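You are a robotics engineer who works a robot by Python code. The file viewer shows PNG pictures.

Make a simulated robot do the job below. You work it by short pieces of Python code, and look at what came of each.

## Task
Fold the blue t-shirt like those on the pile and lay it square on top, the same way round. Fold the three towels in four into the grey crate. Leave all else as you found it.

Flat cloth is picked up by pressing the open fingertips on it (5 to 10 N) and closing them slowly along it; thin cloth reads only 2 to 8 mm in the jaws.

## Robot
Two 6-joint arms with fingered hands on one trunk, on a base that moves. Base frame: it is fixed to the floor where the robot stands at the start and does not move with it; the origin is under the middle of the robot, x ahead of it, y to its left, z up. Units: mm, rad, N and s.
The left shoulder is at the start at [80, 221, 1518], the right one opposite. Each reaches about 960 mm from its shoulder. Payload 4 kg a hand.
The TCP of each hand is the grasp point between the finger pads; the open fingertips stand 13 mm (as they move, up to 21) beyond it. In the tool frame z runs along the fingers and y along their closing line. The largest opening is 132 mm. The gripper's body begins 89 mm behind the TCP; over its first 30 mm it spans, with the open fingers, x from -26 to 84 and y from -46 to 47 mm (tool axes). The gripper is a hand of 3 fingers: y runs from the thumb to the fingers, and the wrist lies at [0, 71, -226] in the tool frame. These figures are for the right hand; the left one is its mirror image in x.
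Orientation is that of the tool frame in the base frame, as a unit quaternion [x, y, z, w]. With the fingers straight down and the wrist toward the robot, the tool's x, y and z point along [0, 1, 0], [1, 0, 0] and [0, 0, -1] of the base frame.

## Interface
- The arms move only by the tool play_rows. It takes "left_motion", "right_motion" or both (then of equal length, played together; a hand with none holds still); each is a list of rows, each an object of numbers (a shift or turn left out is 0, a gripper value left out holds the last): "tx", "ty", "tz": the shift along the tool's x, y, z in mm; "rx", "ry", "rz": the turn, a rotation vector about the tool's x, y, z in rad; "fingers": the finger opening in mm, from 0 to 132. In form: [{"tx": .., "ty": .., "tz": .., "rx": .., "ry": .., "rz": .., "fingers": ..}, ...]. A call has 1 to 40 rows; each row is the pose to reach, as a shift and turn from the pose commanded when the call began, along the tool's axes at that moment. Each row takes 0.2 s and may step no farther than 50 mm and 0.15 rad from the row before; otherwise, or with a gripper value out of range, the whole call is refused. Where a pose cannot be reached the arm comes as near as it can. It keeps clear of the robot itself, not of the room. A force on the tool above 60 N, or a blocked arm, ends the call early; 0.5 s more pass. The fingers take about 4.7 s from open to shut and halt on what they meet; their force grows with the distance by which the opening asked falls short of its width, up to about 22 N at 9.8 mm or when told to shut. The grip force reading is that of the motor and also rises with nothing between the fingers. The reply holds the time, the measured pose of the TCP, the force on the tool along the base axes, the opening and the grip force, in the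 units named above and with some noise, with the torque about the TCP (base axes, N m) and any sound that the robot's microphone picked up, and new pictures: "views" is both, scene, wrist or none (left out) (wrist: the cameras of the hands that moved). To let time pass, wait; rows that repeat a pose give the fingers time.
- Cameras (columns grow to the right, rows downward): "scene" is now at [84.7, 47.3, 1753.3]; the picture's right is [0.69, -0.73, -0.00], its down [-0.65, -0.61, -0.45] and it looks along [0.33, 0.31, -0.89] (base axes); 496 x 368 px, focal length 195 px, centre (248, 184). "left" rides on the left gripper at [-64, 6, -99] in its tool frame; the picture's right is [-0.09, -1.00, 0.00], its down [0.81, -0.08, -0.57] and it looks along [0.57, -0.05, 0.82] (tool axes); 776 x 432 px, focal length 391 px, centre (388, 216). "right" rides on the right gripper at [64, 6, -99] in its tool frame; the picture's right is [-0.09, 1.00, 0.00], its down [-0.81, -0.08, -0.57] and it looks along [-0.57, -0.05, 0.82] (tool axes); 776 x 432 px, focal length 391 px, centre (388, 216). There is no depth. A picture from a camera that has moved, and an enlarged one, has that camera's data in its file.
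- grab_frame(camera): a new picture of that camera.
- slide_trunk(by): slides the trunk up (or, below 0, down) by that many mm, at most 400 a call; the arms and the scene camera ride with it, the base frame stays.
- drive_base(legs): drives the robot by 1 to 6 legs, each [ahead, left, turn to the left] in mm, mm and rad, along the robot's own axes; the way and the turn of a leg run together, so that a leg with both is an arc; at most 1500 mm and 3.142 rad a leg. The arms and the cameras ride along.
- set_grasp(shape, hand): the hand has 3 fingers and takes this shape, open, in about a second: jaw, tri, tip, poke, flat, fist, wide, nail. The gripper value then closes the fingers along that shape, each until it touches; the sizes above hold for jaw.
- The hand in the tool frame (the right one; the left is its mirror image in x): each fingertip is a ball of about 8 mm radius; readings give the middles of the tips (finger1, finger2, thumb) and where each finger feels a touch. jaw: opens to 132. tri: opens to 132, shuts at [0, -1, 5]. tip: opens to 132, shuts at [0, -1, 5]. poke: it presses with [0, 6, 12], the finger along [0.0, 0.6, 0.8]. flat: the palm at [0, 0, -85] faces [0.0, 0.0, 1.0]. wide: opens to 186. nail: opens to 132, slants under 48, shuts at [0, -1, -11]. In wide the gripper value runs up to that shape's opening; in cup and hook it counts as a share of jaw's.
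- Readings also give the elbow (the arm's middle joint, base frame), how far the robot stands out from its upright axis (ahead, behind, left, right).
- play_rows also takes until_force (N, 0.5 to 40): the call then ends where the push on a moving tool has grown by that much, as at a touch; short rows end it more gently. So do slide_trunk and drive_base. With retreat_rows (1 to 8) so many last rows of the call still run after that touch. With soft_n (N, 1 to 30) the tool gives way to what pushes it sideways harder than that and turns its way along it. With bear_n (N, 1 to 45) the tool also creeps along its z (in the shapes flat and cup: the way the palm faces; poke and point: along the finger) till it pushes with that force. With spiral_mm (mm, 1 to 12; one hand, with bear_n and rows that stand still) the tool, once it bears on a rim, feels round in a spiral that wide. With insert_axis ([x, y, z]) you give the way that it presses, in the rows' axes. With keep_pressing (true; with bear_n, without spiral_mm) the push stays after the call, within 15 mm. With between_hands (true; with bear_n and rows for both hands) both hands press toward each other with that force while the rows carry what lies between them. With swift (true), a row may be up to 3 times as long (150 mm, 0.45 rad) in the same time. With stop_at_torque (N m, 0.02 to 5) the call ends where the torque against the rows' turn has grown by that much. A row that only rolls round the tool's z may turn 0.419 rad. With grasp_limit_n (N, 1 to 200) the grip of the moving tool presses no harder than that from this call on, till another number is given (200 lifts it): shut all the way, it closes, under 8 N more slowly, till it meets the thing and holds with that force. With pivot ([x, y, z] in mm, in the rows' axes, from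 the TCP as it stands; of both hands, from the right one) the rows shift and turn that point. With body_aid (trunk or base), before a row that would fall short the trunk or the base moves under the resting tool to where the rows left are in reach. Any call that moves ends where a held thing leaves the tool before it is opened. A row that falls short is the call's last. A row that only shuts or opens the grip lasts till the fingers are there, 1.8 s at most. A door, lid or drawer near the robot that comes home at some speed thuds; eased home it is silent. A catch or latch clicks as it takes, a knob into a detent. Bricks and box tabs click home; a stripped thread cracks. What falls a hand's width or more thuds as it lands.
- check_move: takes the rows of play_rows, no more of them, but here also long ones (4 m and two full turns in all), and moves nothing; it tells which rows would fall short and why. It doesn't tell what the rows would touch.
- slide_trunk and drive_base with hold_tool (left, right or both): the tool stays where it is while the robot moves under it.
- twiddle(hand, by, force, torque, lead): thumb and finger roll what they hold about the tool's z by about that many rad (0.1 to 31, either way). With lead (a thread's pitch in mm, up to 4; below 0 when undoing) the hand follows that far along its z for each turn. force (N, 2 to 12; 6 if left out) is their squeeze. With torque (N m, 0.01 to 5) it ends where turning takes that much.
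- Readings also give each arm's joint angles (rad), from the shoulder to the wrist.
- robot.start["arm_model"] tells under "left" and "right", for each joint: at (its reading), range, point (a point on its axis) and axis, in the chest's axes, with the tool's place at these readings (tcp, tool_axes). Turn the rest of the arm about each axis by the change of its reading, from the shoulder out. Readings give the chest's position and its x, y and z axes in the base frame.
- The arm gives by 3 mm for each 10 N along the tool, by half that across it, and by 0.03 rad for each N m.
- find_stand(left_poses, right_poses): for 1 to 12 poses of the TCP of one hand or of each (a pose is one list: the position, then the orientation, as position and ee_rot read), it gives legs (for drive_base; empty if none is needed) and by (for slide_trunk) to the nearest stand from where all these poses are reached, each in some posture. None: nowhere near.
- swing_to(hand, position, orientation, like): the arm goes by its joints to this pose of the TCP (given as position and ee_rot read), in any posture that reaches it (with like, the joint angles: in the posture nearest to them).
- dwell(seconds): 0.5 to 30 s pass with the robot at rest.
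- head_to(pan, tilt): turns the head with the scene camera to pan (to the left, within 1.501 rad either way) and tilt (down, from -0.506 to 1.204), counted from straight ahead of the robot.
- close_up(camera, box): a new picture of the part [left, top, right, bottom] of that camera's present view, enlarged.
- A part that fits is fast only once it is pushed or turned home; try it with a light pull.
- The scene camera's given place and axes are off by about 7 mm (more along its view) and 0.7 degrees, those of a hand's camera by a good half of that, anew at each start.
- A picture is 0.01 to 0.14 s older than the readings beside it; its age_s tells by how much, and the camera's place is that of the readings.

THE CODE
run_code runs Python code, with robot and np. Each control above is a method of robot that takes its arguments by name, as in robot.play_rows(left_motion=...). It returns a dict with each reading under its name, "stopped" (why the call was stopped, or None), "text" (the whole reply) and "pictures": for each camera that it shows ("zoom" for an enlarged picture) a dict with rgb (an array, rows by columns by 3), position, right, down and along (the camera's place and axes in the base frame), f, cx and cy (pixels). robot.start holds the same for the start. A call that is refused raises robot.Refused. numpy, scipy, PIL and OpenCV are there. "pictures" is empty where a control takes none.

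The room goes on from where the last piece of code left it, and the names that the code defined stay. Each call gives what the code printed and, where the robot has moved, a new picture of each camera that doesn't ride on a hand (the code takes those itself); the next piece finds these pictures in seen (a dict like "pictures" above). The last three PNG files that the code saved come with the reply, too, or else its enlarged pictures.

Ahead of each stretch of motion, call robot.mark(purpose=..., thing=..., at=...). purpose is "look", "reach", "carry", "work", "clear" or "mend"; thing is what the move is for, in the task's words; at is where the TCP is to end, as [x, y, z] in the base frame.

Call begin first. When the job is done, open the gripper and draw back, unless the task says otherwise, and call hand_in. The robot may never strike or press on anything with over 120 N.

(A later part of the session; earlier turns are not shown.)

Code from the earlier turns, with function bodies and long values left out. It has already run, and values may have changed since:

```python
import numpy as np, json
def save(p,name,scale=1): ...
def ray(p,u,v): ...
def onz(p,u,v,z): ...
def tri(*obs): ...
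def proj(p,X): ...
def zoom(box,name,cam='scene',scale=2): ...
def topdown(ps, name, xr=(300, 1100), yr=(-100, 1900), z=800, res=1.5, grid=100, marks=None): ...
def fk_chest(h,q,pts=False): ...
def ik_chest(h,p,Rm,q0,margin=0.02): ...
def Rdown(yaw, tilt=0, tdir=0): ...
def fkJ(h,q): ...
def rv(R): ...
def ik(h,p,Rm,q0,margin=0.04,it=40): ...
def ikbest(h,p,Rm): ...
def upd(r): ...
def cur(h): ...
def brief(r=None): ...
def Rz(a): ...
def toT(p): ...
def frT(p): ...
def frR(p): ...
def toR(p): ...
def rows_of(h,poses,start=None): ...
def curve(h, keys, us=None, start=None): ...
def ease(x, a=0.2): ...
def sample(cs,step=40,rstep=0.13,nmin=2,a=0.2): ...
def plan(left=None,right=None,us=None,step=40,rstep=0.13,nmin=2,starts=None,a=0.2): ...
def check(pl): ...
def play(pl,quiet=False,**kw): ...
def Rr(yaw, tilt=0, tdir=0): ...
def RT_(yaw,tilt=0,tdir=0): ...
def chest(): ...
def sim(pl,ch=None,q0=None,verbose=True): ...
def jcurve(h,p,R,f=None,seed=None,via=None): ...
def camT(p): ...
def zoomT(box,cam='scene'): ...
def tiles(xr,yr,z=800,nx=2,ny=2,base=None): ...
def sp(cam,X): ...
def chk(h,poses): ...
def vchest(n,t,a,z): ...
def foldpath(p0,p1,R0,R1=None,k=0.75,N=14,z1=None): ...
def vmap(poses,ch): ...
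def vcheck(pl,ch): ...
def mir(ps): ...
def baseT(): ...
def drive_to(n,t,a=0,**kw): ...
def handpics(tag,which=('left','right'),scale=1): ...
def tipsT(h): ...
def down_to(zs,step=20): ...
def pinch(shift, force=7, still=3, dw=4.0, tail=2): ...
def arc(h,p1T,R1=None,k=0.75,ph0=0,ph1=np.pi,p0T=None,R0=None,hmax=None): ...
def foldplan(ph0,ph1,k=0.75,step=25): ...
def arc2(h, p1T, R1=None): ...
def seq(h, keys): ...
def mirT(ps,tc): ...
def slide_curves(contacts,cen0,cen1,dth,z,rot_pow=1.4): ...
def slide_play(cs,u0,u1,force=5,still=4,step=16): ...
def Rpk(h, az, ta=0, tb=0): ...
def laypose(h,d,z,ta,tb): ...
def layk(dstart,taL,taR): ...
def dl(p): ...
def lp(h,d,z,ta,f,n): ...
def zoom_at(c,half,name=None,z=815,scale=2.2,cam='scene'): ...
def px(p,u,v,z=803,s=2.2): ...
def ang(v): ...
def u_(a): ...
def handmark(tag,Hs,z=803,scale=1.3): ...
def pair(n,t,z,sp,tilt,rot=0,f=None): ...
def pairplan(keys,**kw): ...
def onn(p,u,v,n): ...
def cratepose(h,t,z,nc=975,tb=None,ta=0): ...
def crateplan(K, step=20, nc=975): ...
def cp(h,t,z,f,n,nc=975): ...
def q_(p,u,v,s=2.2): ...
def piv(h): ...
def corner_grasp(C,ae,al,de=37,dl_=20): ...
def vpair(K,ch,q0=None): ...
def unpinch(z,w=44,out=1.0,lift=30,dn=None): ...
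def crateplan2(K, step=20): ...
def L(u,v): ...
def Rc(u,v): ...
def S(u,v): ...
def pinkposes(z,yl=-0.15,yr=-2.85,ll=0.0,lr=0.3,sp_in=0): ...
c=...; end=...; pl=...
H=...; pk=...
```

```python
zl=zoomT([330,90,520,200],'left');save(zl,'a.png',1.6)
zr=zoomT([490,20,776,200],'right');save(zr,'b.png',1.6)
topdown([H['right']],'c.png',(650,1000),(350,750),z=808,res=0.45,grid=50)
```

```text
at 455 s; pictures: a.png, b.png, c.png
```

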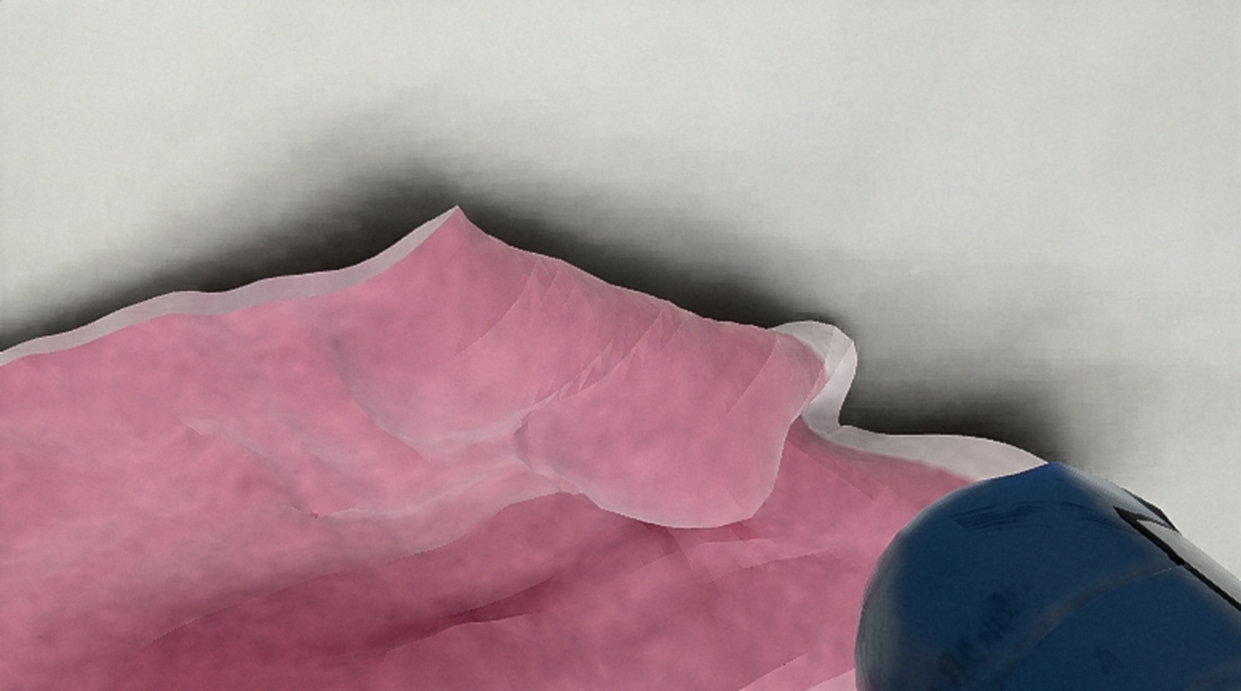

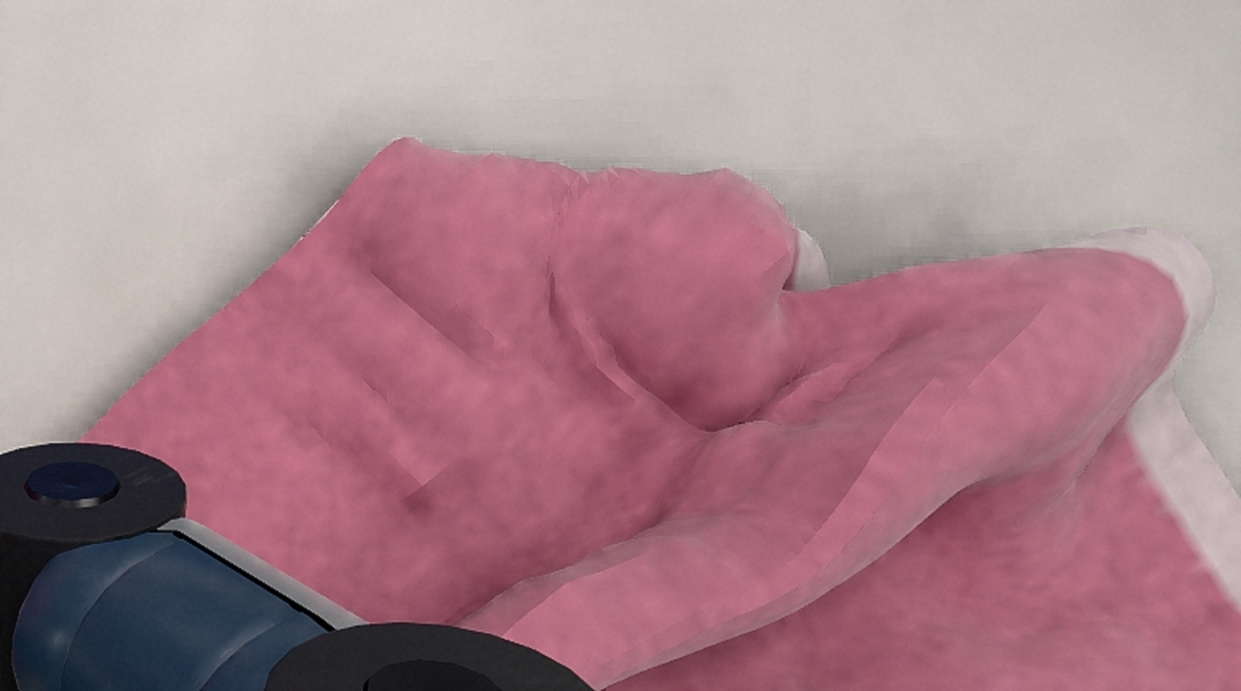

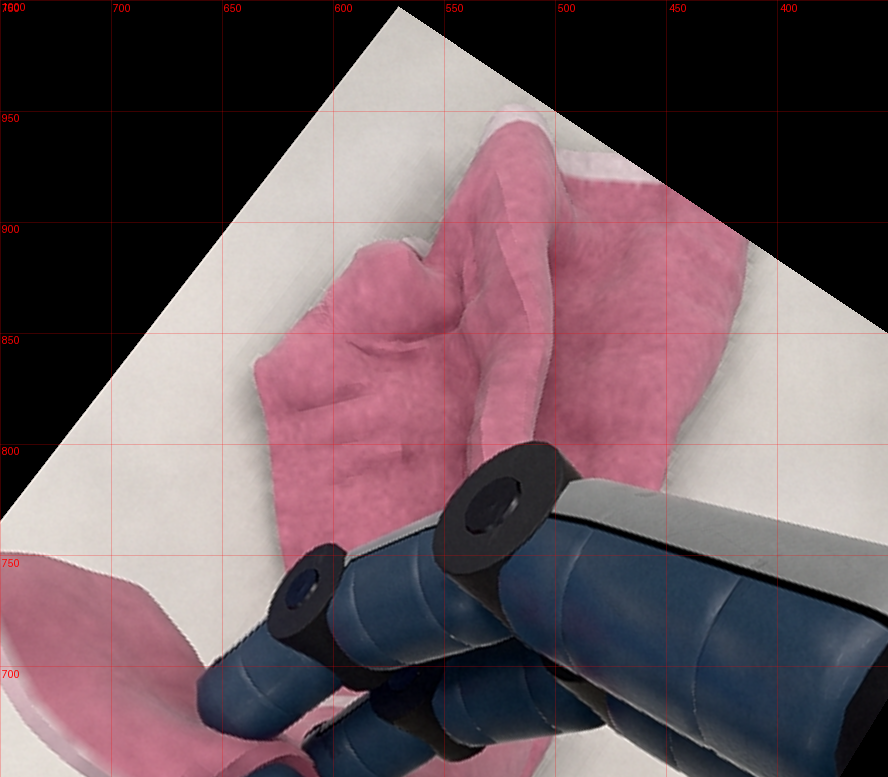

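```python
pl=plan(right=[(frT([800,560,1165]),RT_(-0.5,0.8,1.15),None),(frT([945,515,1292]),RT_(-0.4,0.98,1.25),None)],step=34,rstep=0.075)
c=check(pl);print(c[:250],len(pl['right']))
if c.startswith('every'):
    robot.mark(purpose='mend',thing='pink towel',at=frT([945,515,1292]).tolist())
    play(pl)
    H=handpics('b',scale=1.3)
    pk=zoom_at([930,510],150,'c.png',z=850,scale=2.2)
```

```text
every row is in reach
right fingertips at the last pose, as now bent (base frame): [[825.0, 708.0, 1300.0], [821.0, 695.0, 1281.0], [809.0, 702.0, 1293.0]] 15
left pos [ 668.   991.4 1019.5] T [ 860.4  829.9 1019.5] F [-0.6, -3.6, 1.6] w 49.0 gf 0.0 q [0.84, 0.583, 0.0, 1.045, 0.939, -1.625, 2.128]
right pos [ 815.9  699.9 1292.9] T [ 944.1  514.  1292.9] F [-1.4, -3.5, -0.8] w 6.3 gf 21.1 q [-0.408, 0.73, 0.0, 1.393, 1.243, -1.803, 0.96]
t 458.8 base [255.6, 359.9, 0.205] chest z 1524.7
at 461 s; pictures: scene, b.png, c.png
```

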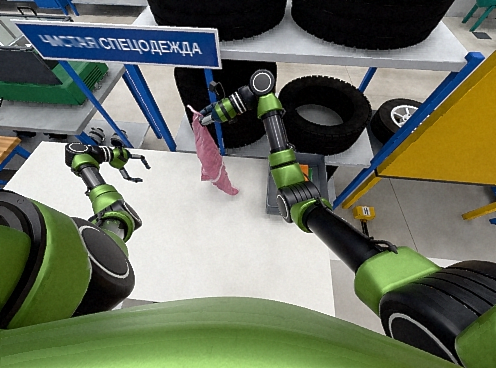

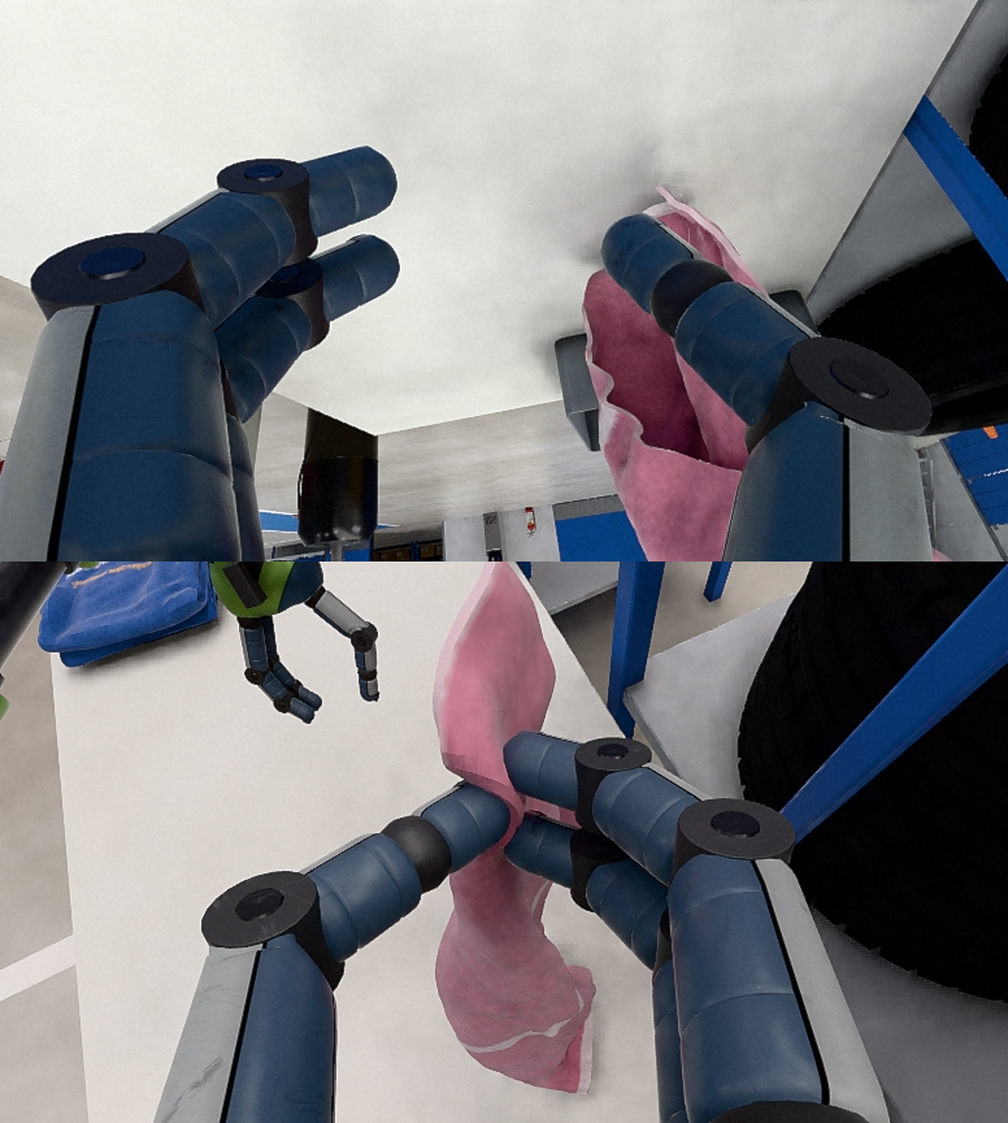

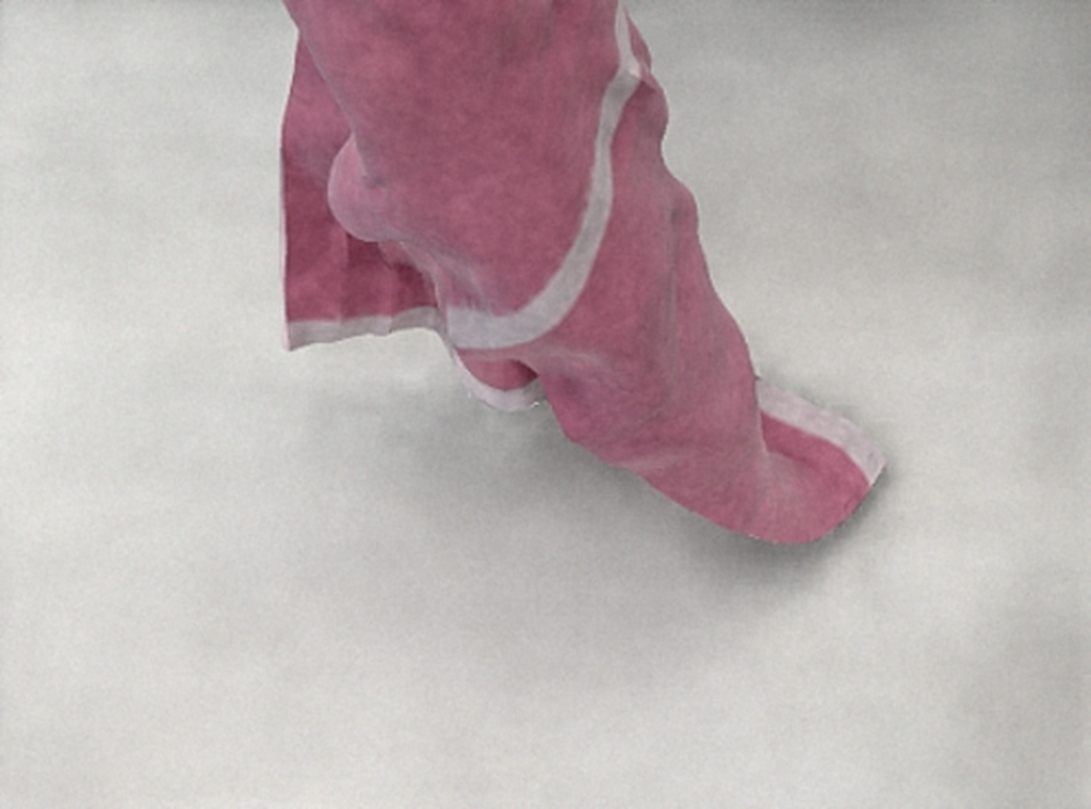

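```python
pl=plan(right=[(frT([905,508,1268]),RT_(-0.42,0.98,1.22),None),(frT([810,492,1250]),RT_(-0.5,0.98,1.15),None),(frT([725,480,1222]),RT_(-0.55,0.98,1.1),None)],step=22,rstep=0.075)
c=check(pl);print(c[:250],len(pl['right']))
if c.startswith('every'):
    robot.mark(purpose='mend',thing='pink towel',at=frT([725,480,1222]).tolist())
    play(pl)
    H=handpics('b',scale=1.3)
    pk=zoom_at([800,490],180,'c.png',z=850,scale=2.2)
```

```text
every row is in reach
right fingertips at the last pose, as now bent (base frame): [[619.0, 628.0, 1229.0], [613.0, 616.0, 1209.0], [602.0, 624.0, 1222.0]] 14
left pos [ 668.   991.3 1019.6] T [ 860.4  829.8 1019.6] F [-1.0, -3.7, 1.6] w 49.0 gf 0.0 q [0.84, 0.586, 0.0, 1.038, 0.939, -1.623, 2.126]
right pos [ 608.3  620.9 1221.9] T [ 724.6  480.1 1221.9] F [-0.7, -3.1, -0.7] w 5.9 gf 22.3 q [-0.6, 0.084, 0.0, 2.182, 1.08, -1.607, 1.201]
t 466.5 base [255.6, 359.9, 0.205] chest z 1524.7
at 466 s; pictures: scene, b.png, c.png
```

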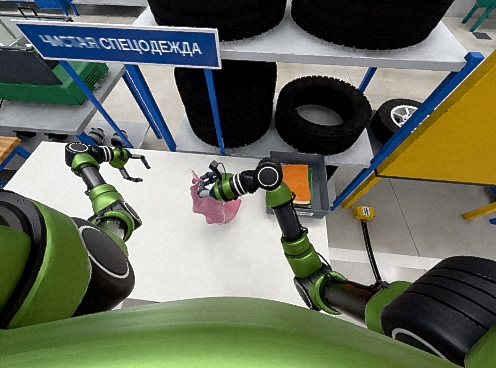

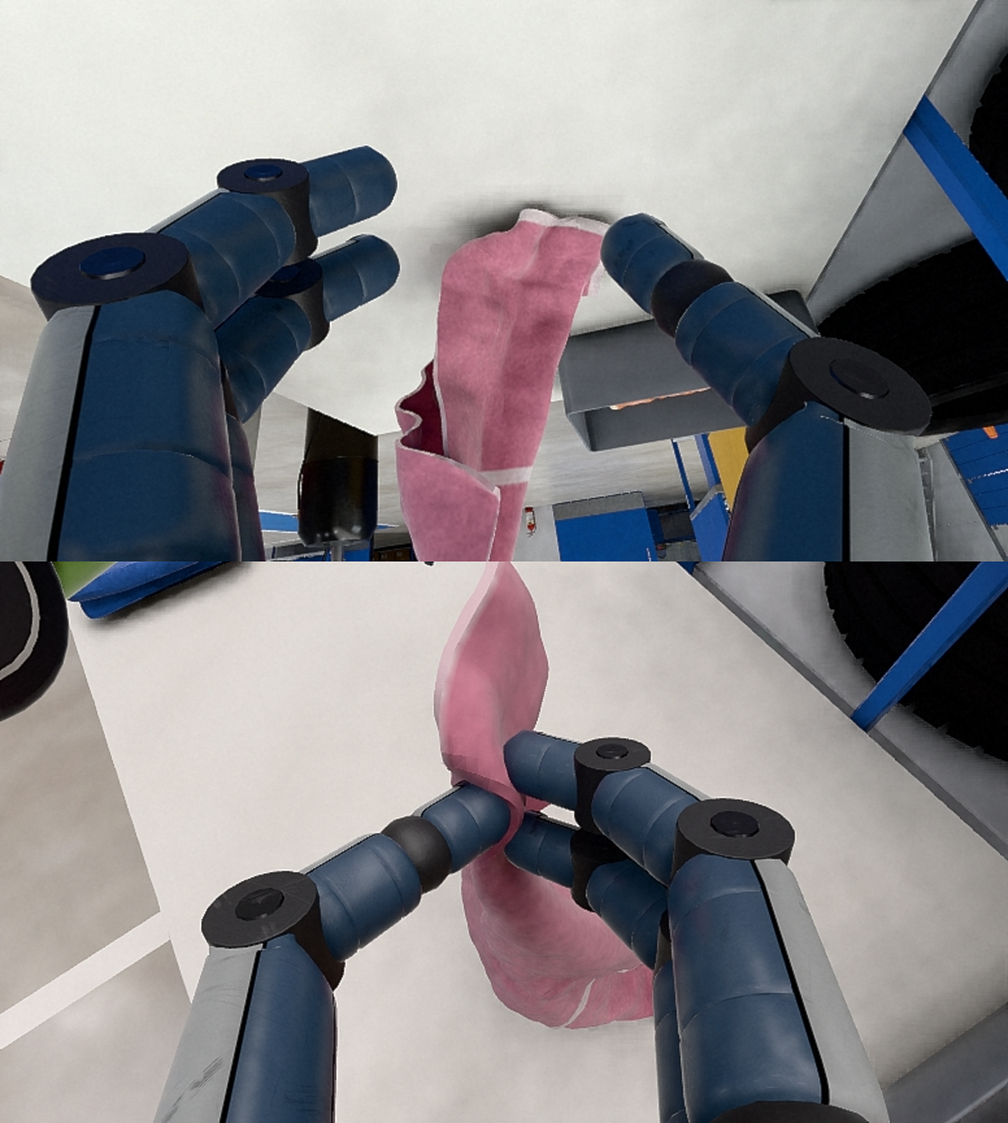

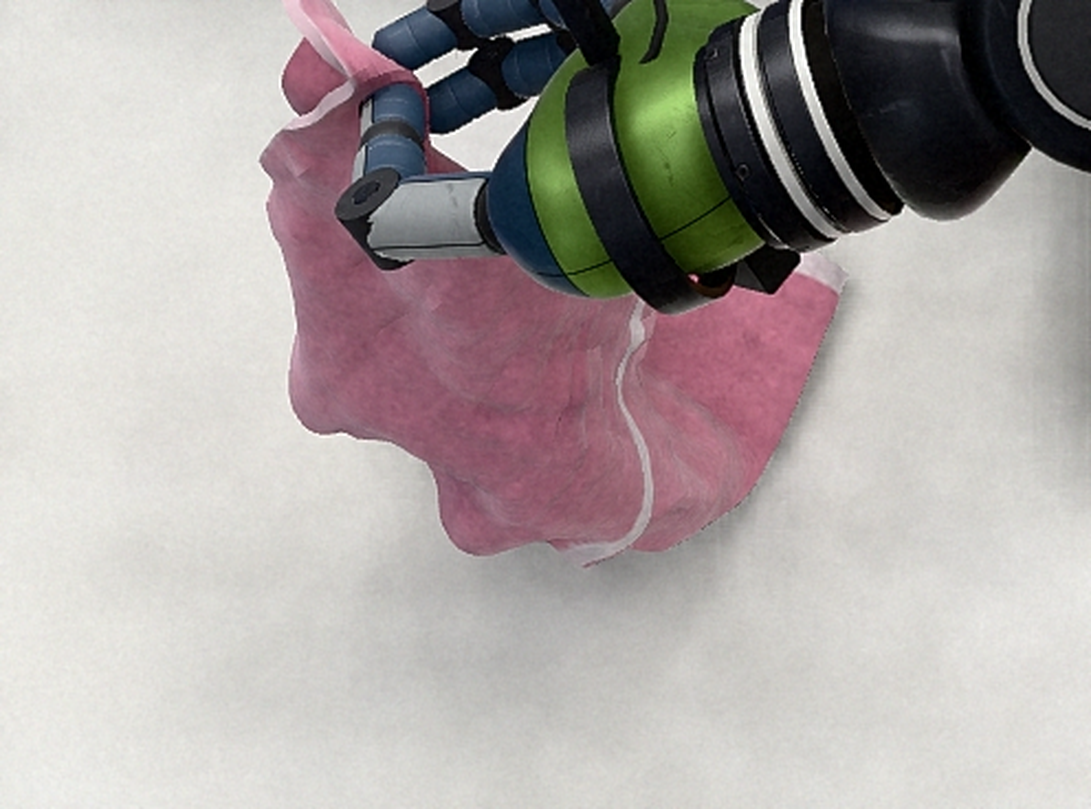

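```python
zl=zoomT([315,135,495,240],'left');save(zl,'a.png',1.6)
zl2=zoomT([270,250,470,432],'left');save(zl2,'b.png',1.4)
Lc=H['left']
for nm,u,v in[('C4?',522,212),('fold',445,262),('pleat',605,225)]:print(nm,onz(Lc,u/1.3,v/1.3,805).round())
print('C3',px(pk,848,278).round())
```

```text
C4? [827. 564. 805.]
fold [735. 517. 805.]
pleat [897. 511. 805.]
C3 [878. 377. 803.]
at 466 s; pictures: a.png, b.png
```

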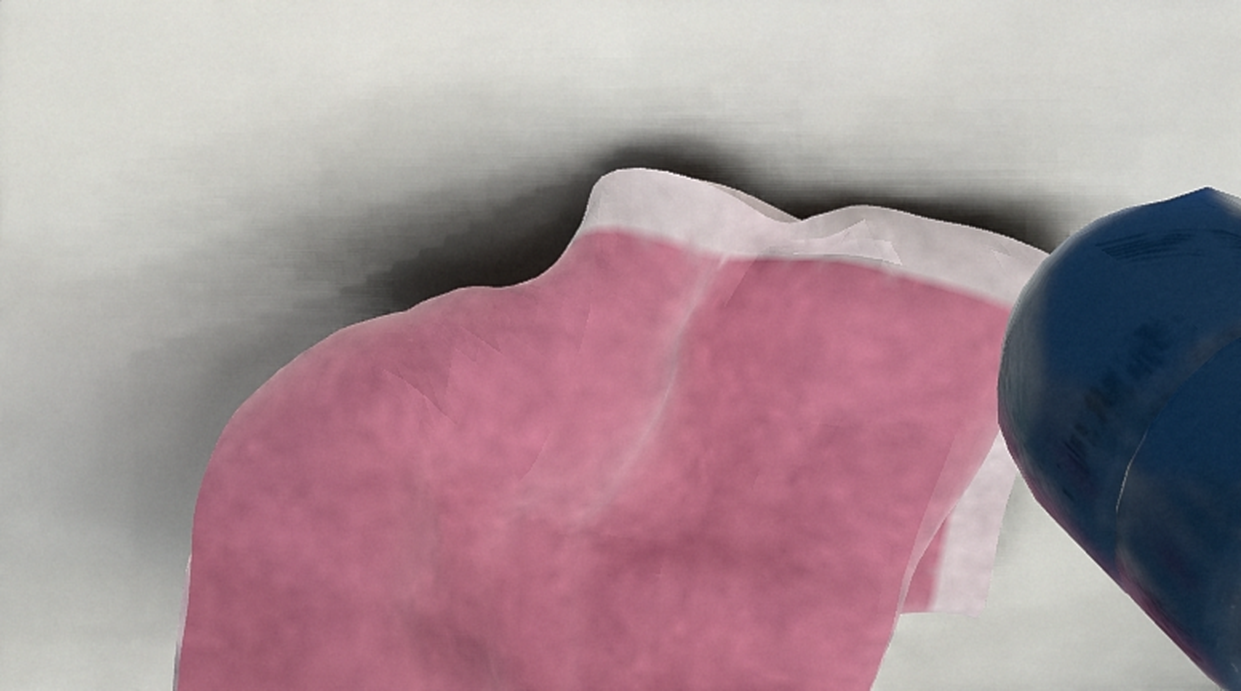

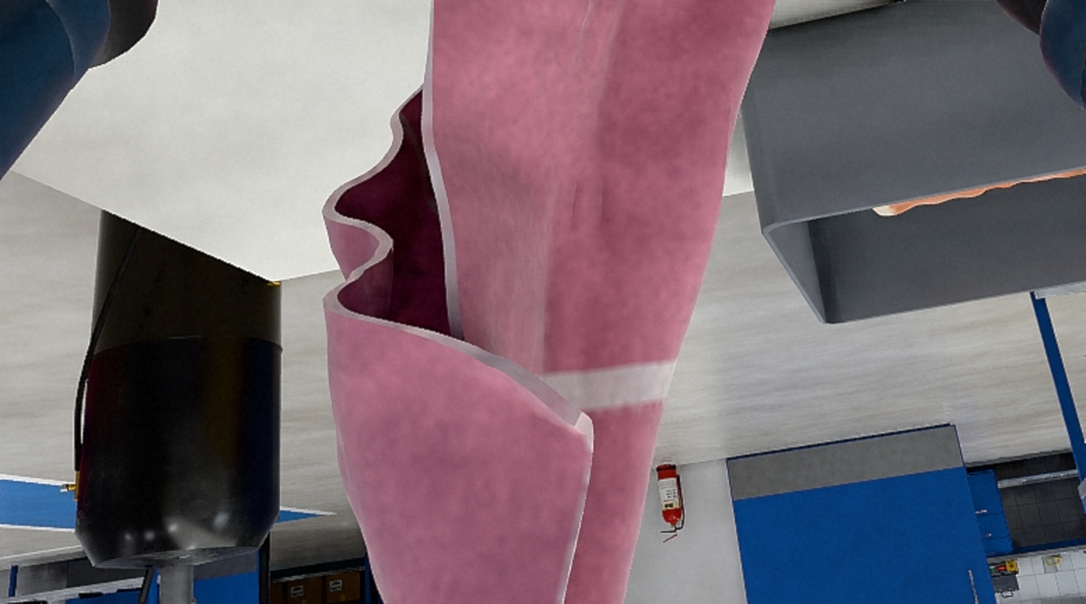

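```python
pl=plan(right=[(frT([665,435,1110]),RT_(-0.7,0.75,1.0),None),(frT([610,340,975]),RT_(-0.95,0.4,0.7),None),(frT([575,235,850]),RT_(-1.2,0.05,0.4),None)],
        left=[(frT([850,790,1000]),RT_(2.6,0.33,-1.6),46),(frT([835,730,975]),RT_(2.4,0.17,-1.6),42),(frT([820,670,950]),RT_(2.2),38)],us=[0.3,0.65,1],step=28,rstep=0.09)
c=check(pl);print(c[:250],len(pl['right']))
if c.startswith('every'):
    robot.mark(purpose='work',thing='pink towel',at=frT([575,235,850]).tolist())
    play(pl)
    H=handpics('b',scale=1.3)
    pk=zoom_at([730,420],230,'c.png',z=820,scale=2.2)
```

```text
every row is in reach
left fingertips at the last pose, as now bent (base frame): [[645.0, 857.0, 945.0], [629.0, 839.0, 945.0], [687.0, 803.0, 946.0]]
right fingertips at the last pose, as now bent (base frame): [[528.0, 351.0, 845.0], [507.0, 339.0 23
left pos [661.3 825.9 950.3] T [819.3 669.5 950.3] F [0.1, -1.7, 0.9] w 38.1 gf 0.0 q [0.511, 0.12, 0.0, 1.62, 0.689, -1.625, 1.772]
right pos [512.9 350.6 849.2] T [574.8 235.7 849.2] F [-0.5, -1.2, 1.0] w 5.9 gf 22.4 q [-0.449, -0.442, 0.0, 1.843, 0.716, -1.353, 1.485]
t 471.6 base [255.6, 359.9, 0.205] chest z 1524.7
at 472 s; pictures: scene, b.png, c.png
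```

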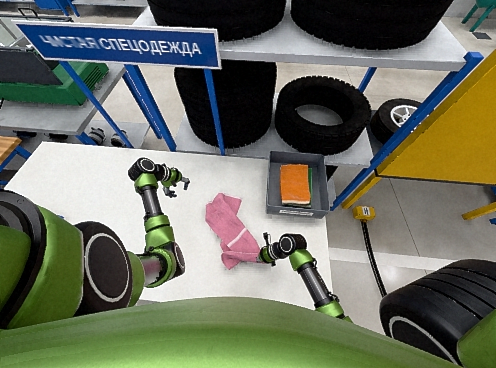

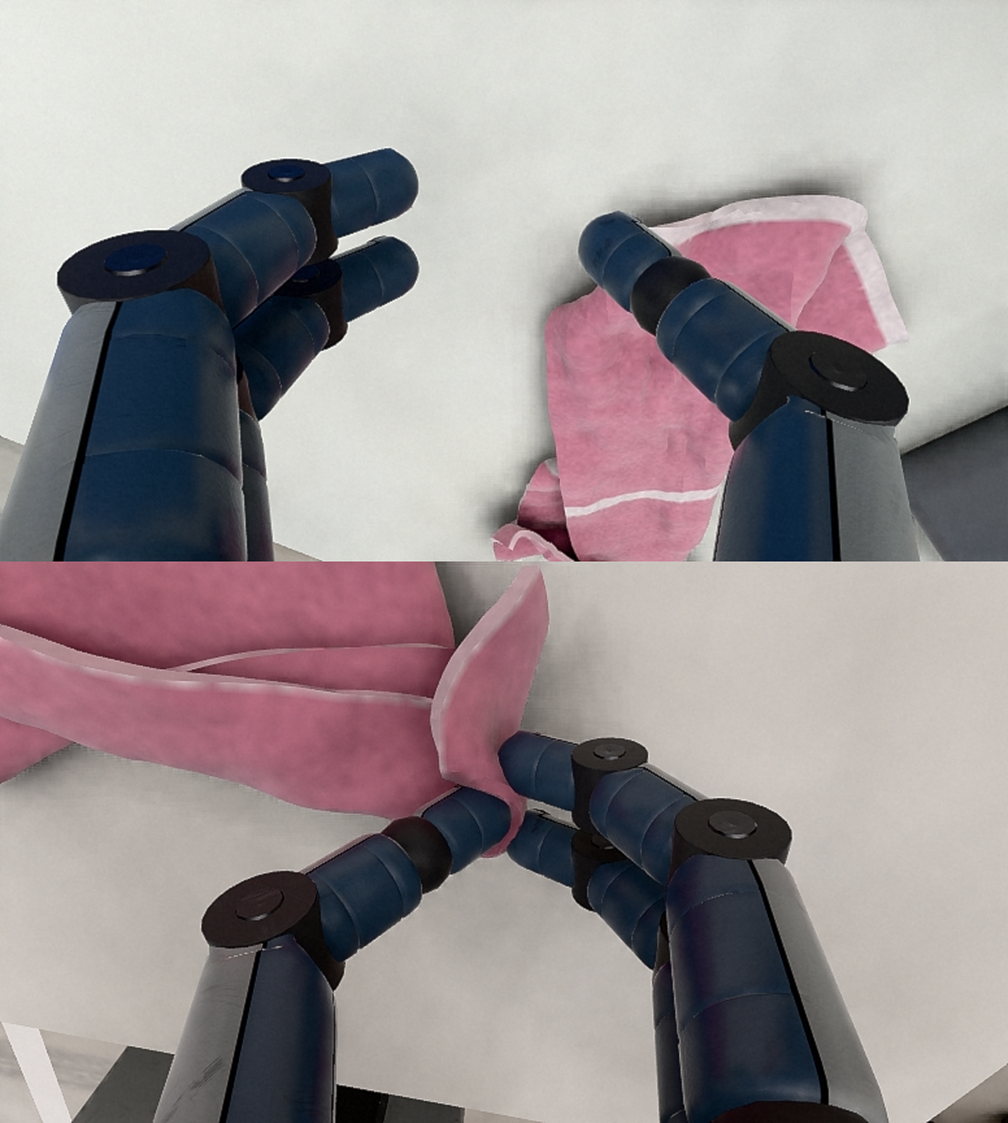

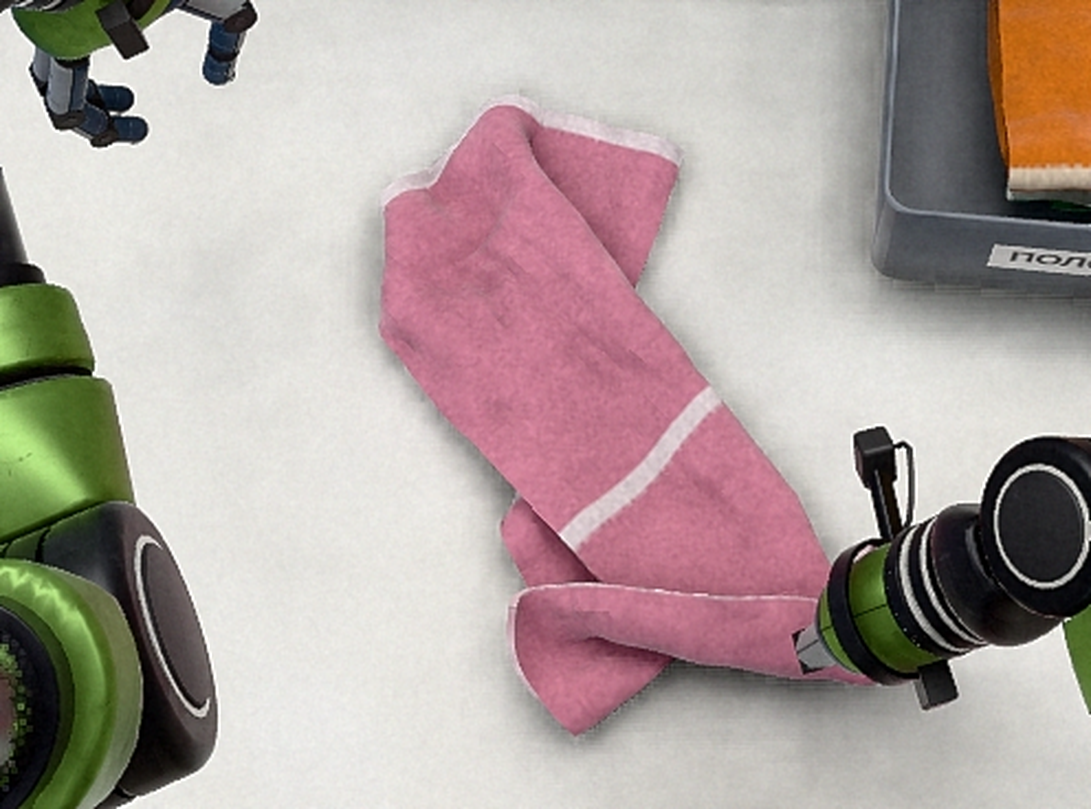

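```python
ts=tiles((480,940),(200,620),z=806,nx=2,ny=2)
topdown(ts,'a.png',(480,940),(180,620),z=806,res=0.45,grid=50)
z2=zoom_at([570,420],70,'b.png',z=815,scale=2)
zl=zoomT([400,130,720,300],'left');save(zl,'c.png',1.5)
```

```text
at 472 s; pictures: a.png, b.png, c.png
```

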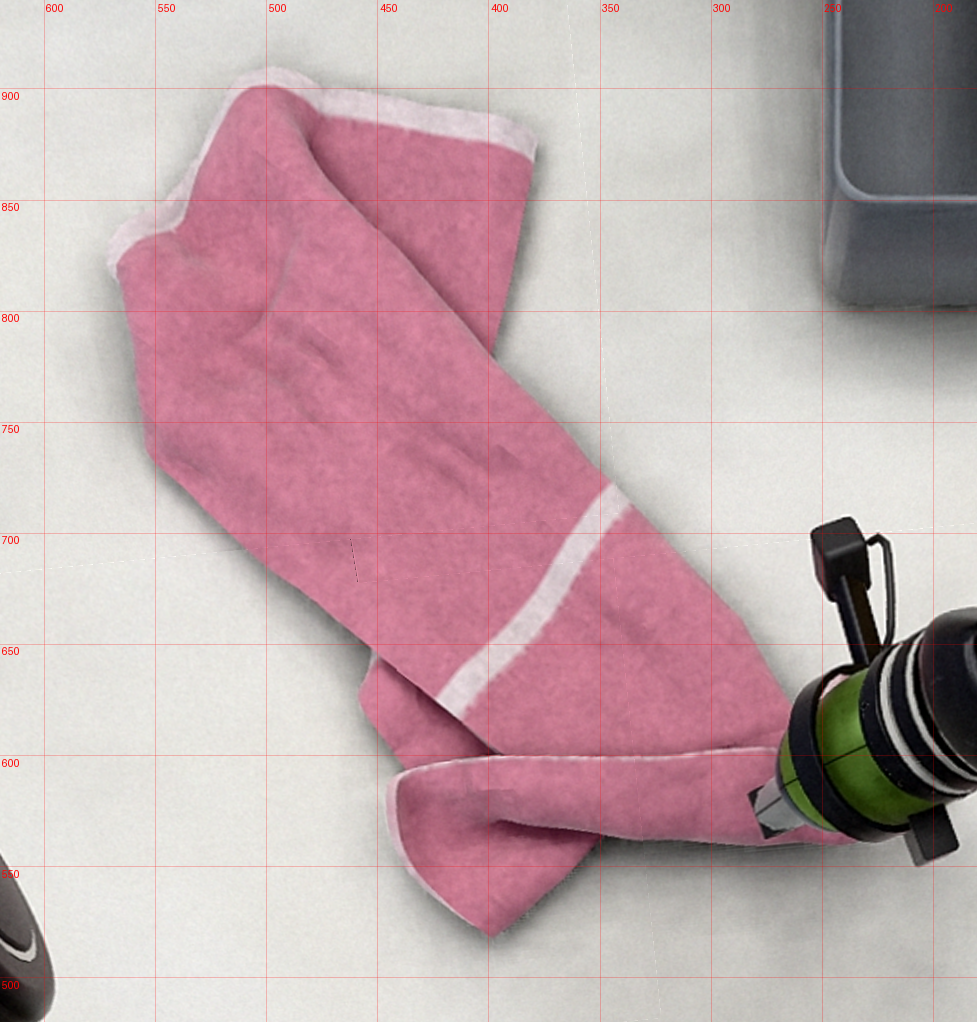

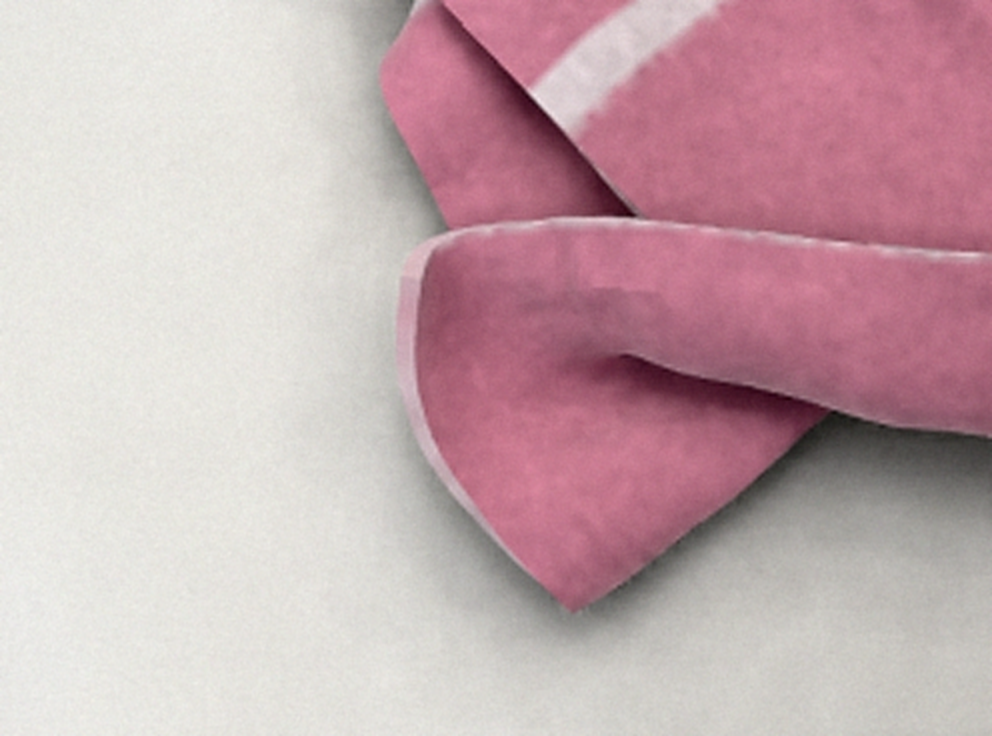

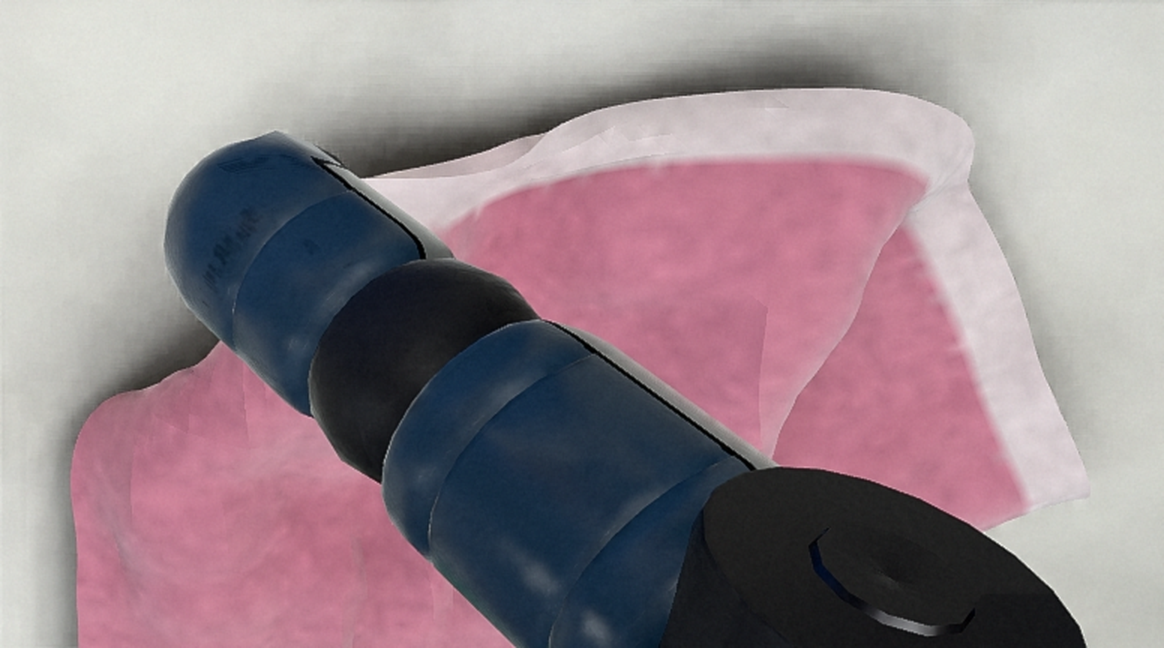

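```python
GR=corner_grasp(np.array([879,378,0.]),1.37,2.94);GL=np.array([805,555,0.]);print(GR)
RR=RT_(-1.77);RL=RT_(1.85)
r0=seq('right',[([574,234,836],RT_(-1.2),None,2),(None,None,36,6)])
p2=plan(right=[(frT([600,255,890]),RT_(-1.3),36),(frT([760,365,915]),RT_(-1.62),36),(frT([GR[0],GR[1],856]),RR,36)],
        left=[(frT([816,640,930]),RT_(2.1),37),(frT([810,590,900]),RT_(1.95),36),(frT([GL[0],GL[1],858]),RL,36)],us=[0.2,0.62,1],step=40,starts={'right':(r0[-1][0],r0[-1][1])})
pl={'right':r0+[(p,R,36) for p,R,f in p2['right']],'left':[(*cur('left'),None)]*len(r0)+p2['left']}
c=check(pl);print(c[:250],len(pl['right']))
if c.startswith('every'):
    robot.mark(purpose='reach',thing='pink towel',at=frT([GR[0],GR[1],856]).tolist())
    play(pl)
    H=handpics('b');handmark('b',H,z=805)
    pk=zoom_at([730,420],230,'c.png',z=820,scale=2.2)
```

```text
[866.8 418.3   0. ]
every row is in reach
left fingertips at the last pose, as now bent (base frame): [[670.0, 742.0, 853.0], [648.0, 730.0, 853.0], [685.0, 686.0, 854.0]]
right fingertips at the last pose, as now bent (base frame): [[772.0, 584.0, 852.0], [748.0, 584.0 26
left pos [671.8 711.1 857.8] T [805.6 555.  857.8] F [-0.5, -1.7, 1.3] w 35.7 gf 0.0 q [0.271, 0.044, 0.0, 1.442, 0.7, -1.494, 1.522]
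right pos [760.7 590.7 856.4] T [867.3 418.7 856.4] F [-0.8, -1.9, 0.1] w 34.6 gf 0.1 q [-0.552, 0.464, 0.0, 0.852, 0.642, -0.904, 2.014]
t 478.8 base [255.6, 359.9, 0.205] chest z 1524.7
at 479 s; pictures: scene, b.png, c.png
```

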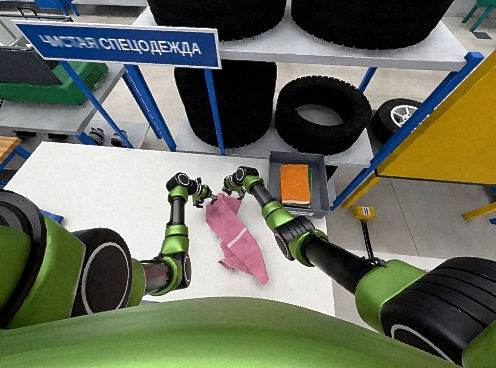

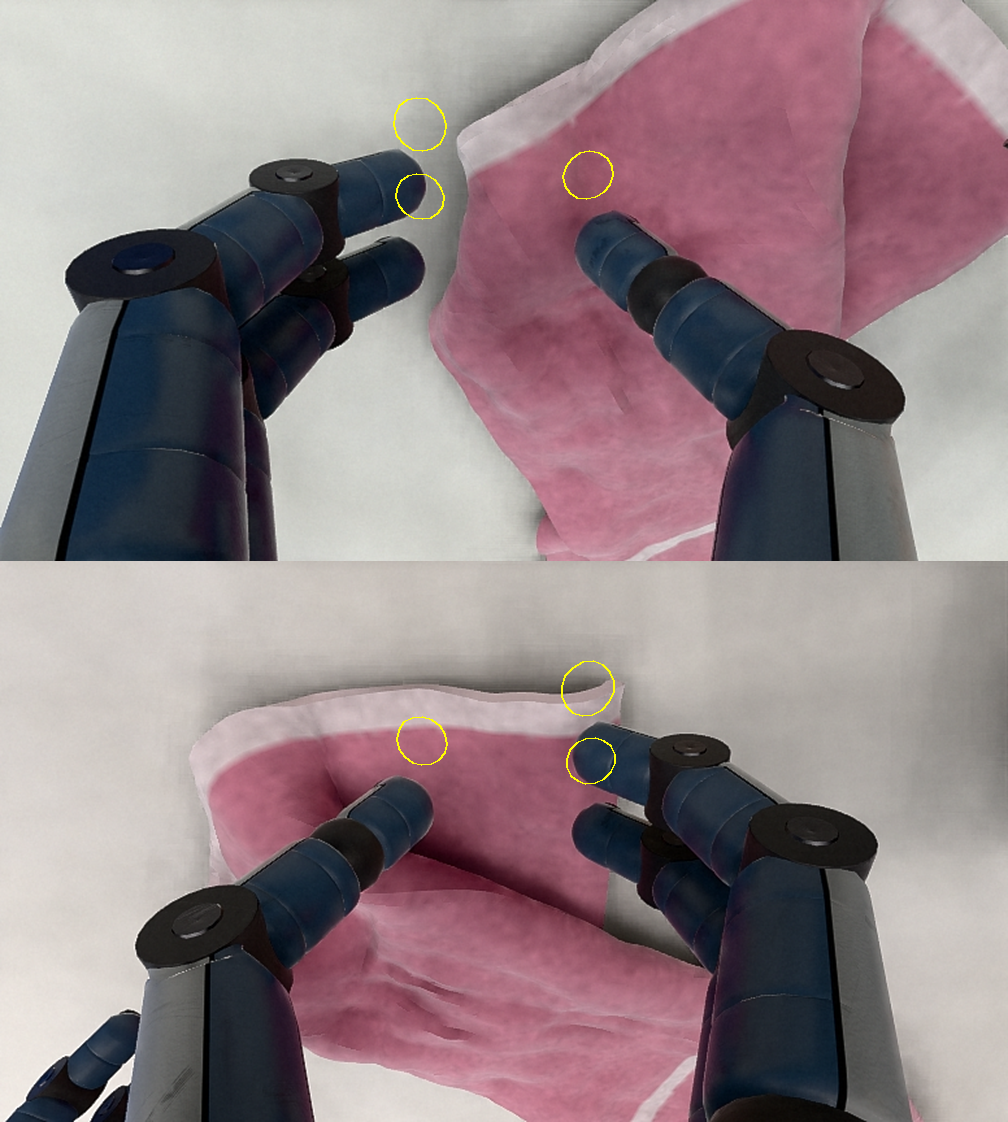

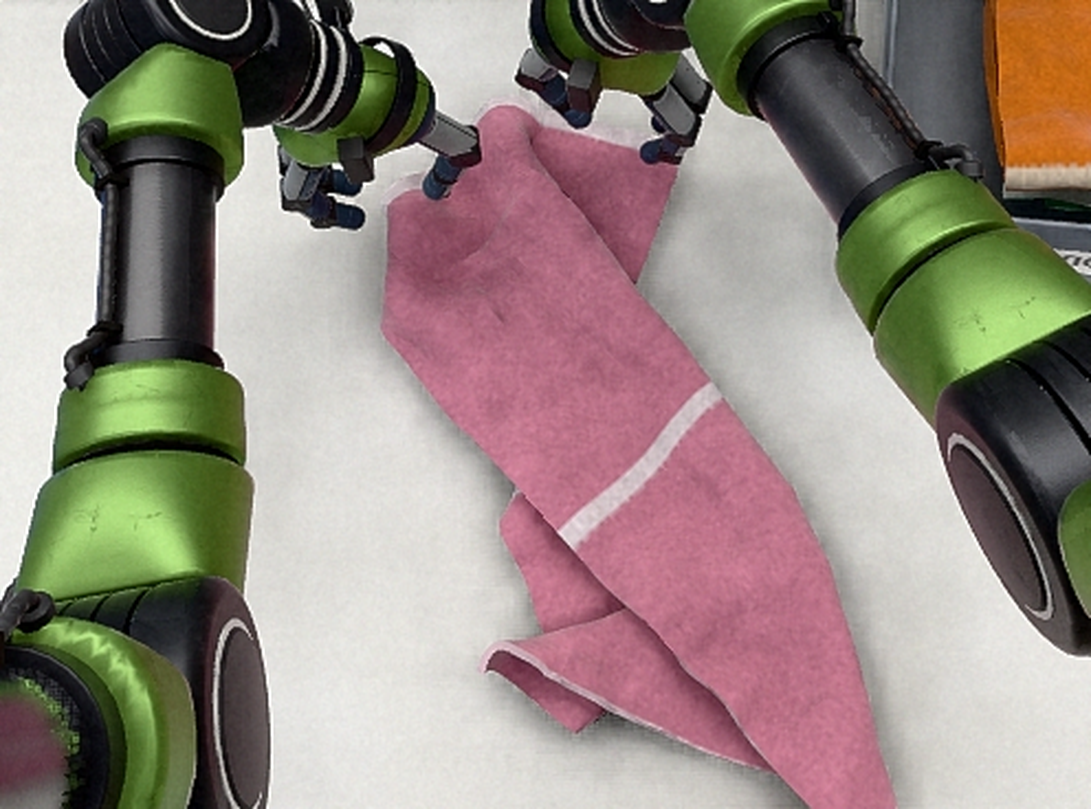

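```python
pl=plan(right=[(frT([861.5,420.5,821]),RR,None)],left=[(frT([800.5,554,823]),RL,None)],step=13)
c=check(pl);print(c[:100])
if c.startswith('every'):
    robot.mark(purpose='reach',thing='pink towel',at=frT([861,420,820]).tolist())
    play(pl,until_force=7)
    pinch({'left':-0.5,'right':0},force=8)
    H=handpics('b',scale=1.3)
    print(tipsT('left').round(),tipsT('right').round())
```

```text
every row is in reach
left fingertips at the last pose, as now bent (base frame): [[666.0, 738.0, 81
left pos [667.7 708.8 823. ] T [801.1 553.6 823. ] F [-0.5, -2.2, 1.3] w 35.7 gf 0.0 q [0.271, 0.056, 0.0, 1.323, 0.707, -1.414, 1.452]
right pos [754.7 591.4 821.1] T [861.6 420.7 821.1] F [-1.1, -1.5, 0.5] w 34.6 gf 0.0 q [-0.559, 0.532, 0.0, 0.625, 0.726, -0.778, 1.901]
t 480.8 base [255.6, 359.9, 0.205] chest z 1524.7
left pos [671.7 701.7 812.6] T [803.5 545.9 812.6] F [-1.2, -2.3, 9.0] w 9.1 gf 21.7 q [0.251, 0.072, 0.0, 1.271, 0.716, -1.372, 1.442]
right pos [755.4 591.2 814.9] T [862.3 420.3 814.9] F [-1.1, -2.9, 7.3] w 11.5 gf 21.8 q [-0.559, 0.571, 0.0, 0.531, 0.763, -0.738, 1.848]
t 485.9 base [255.6, 359.9, 0.205] chest z 1524.8
[[812. 557. 809.]
 [789. 551. 809.]
 [805. 539. 813.]] [[872. 407. 811.]
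 [849. 412. 812.]
 [864. 427. 814.]]
at 486 s; pictures: scene, b.png
```

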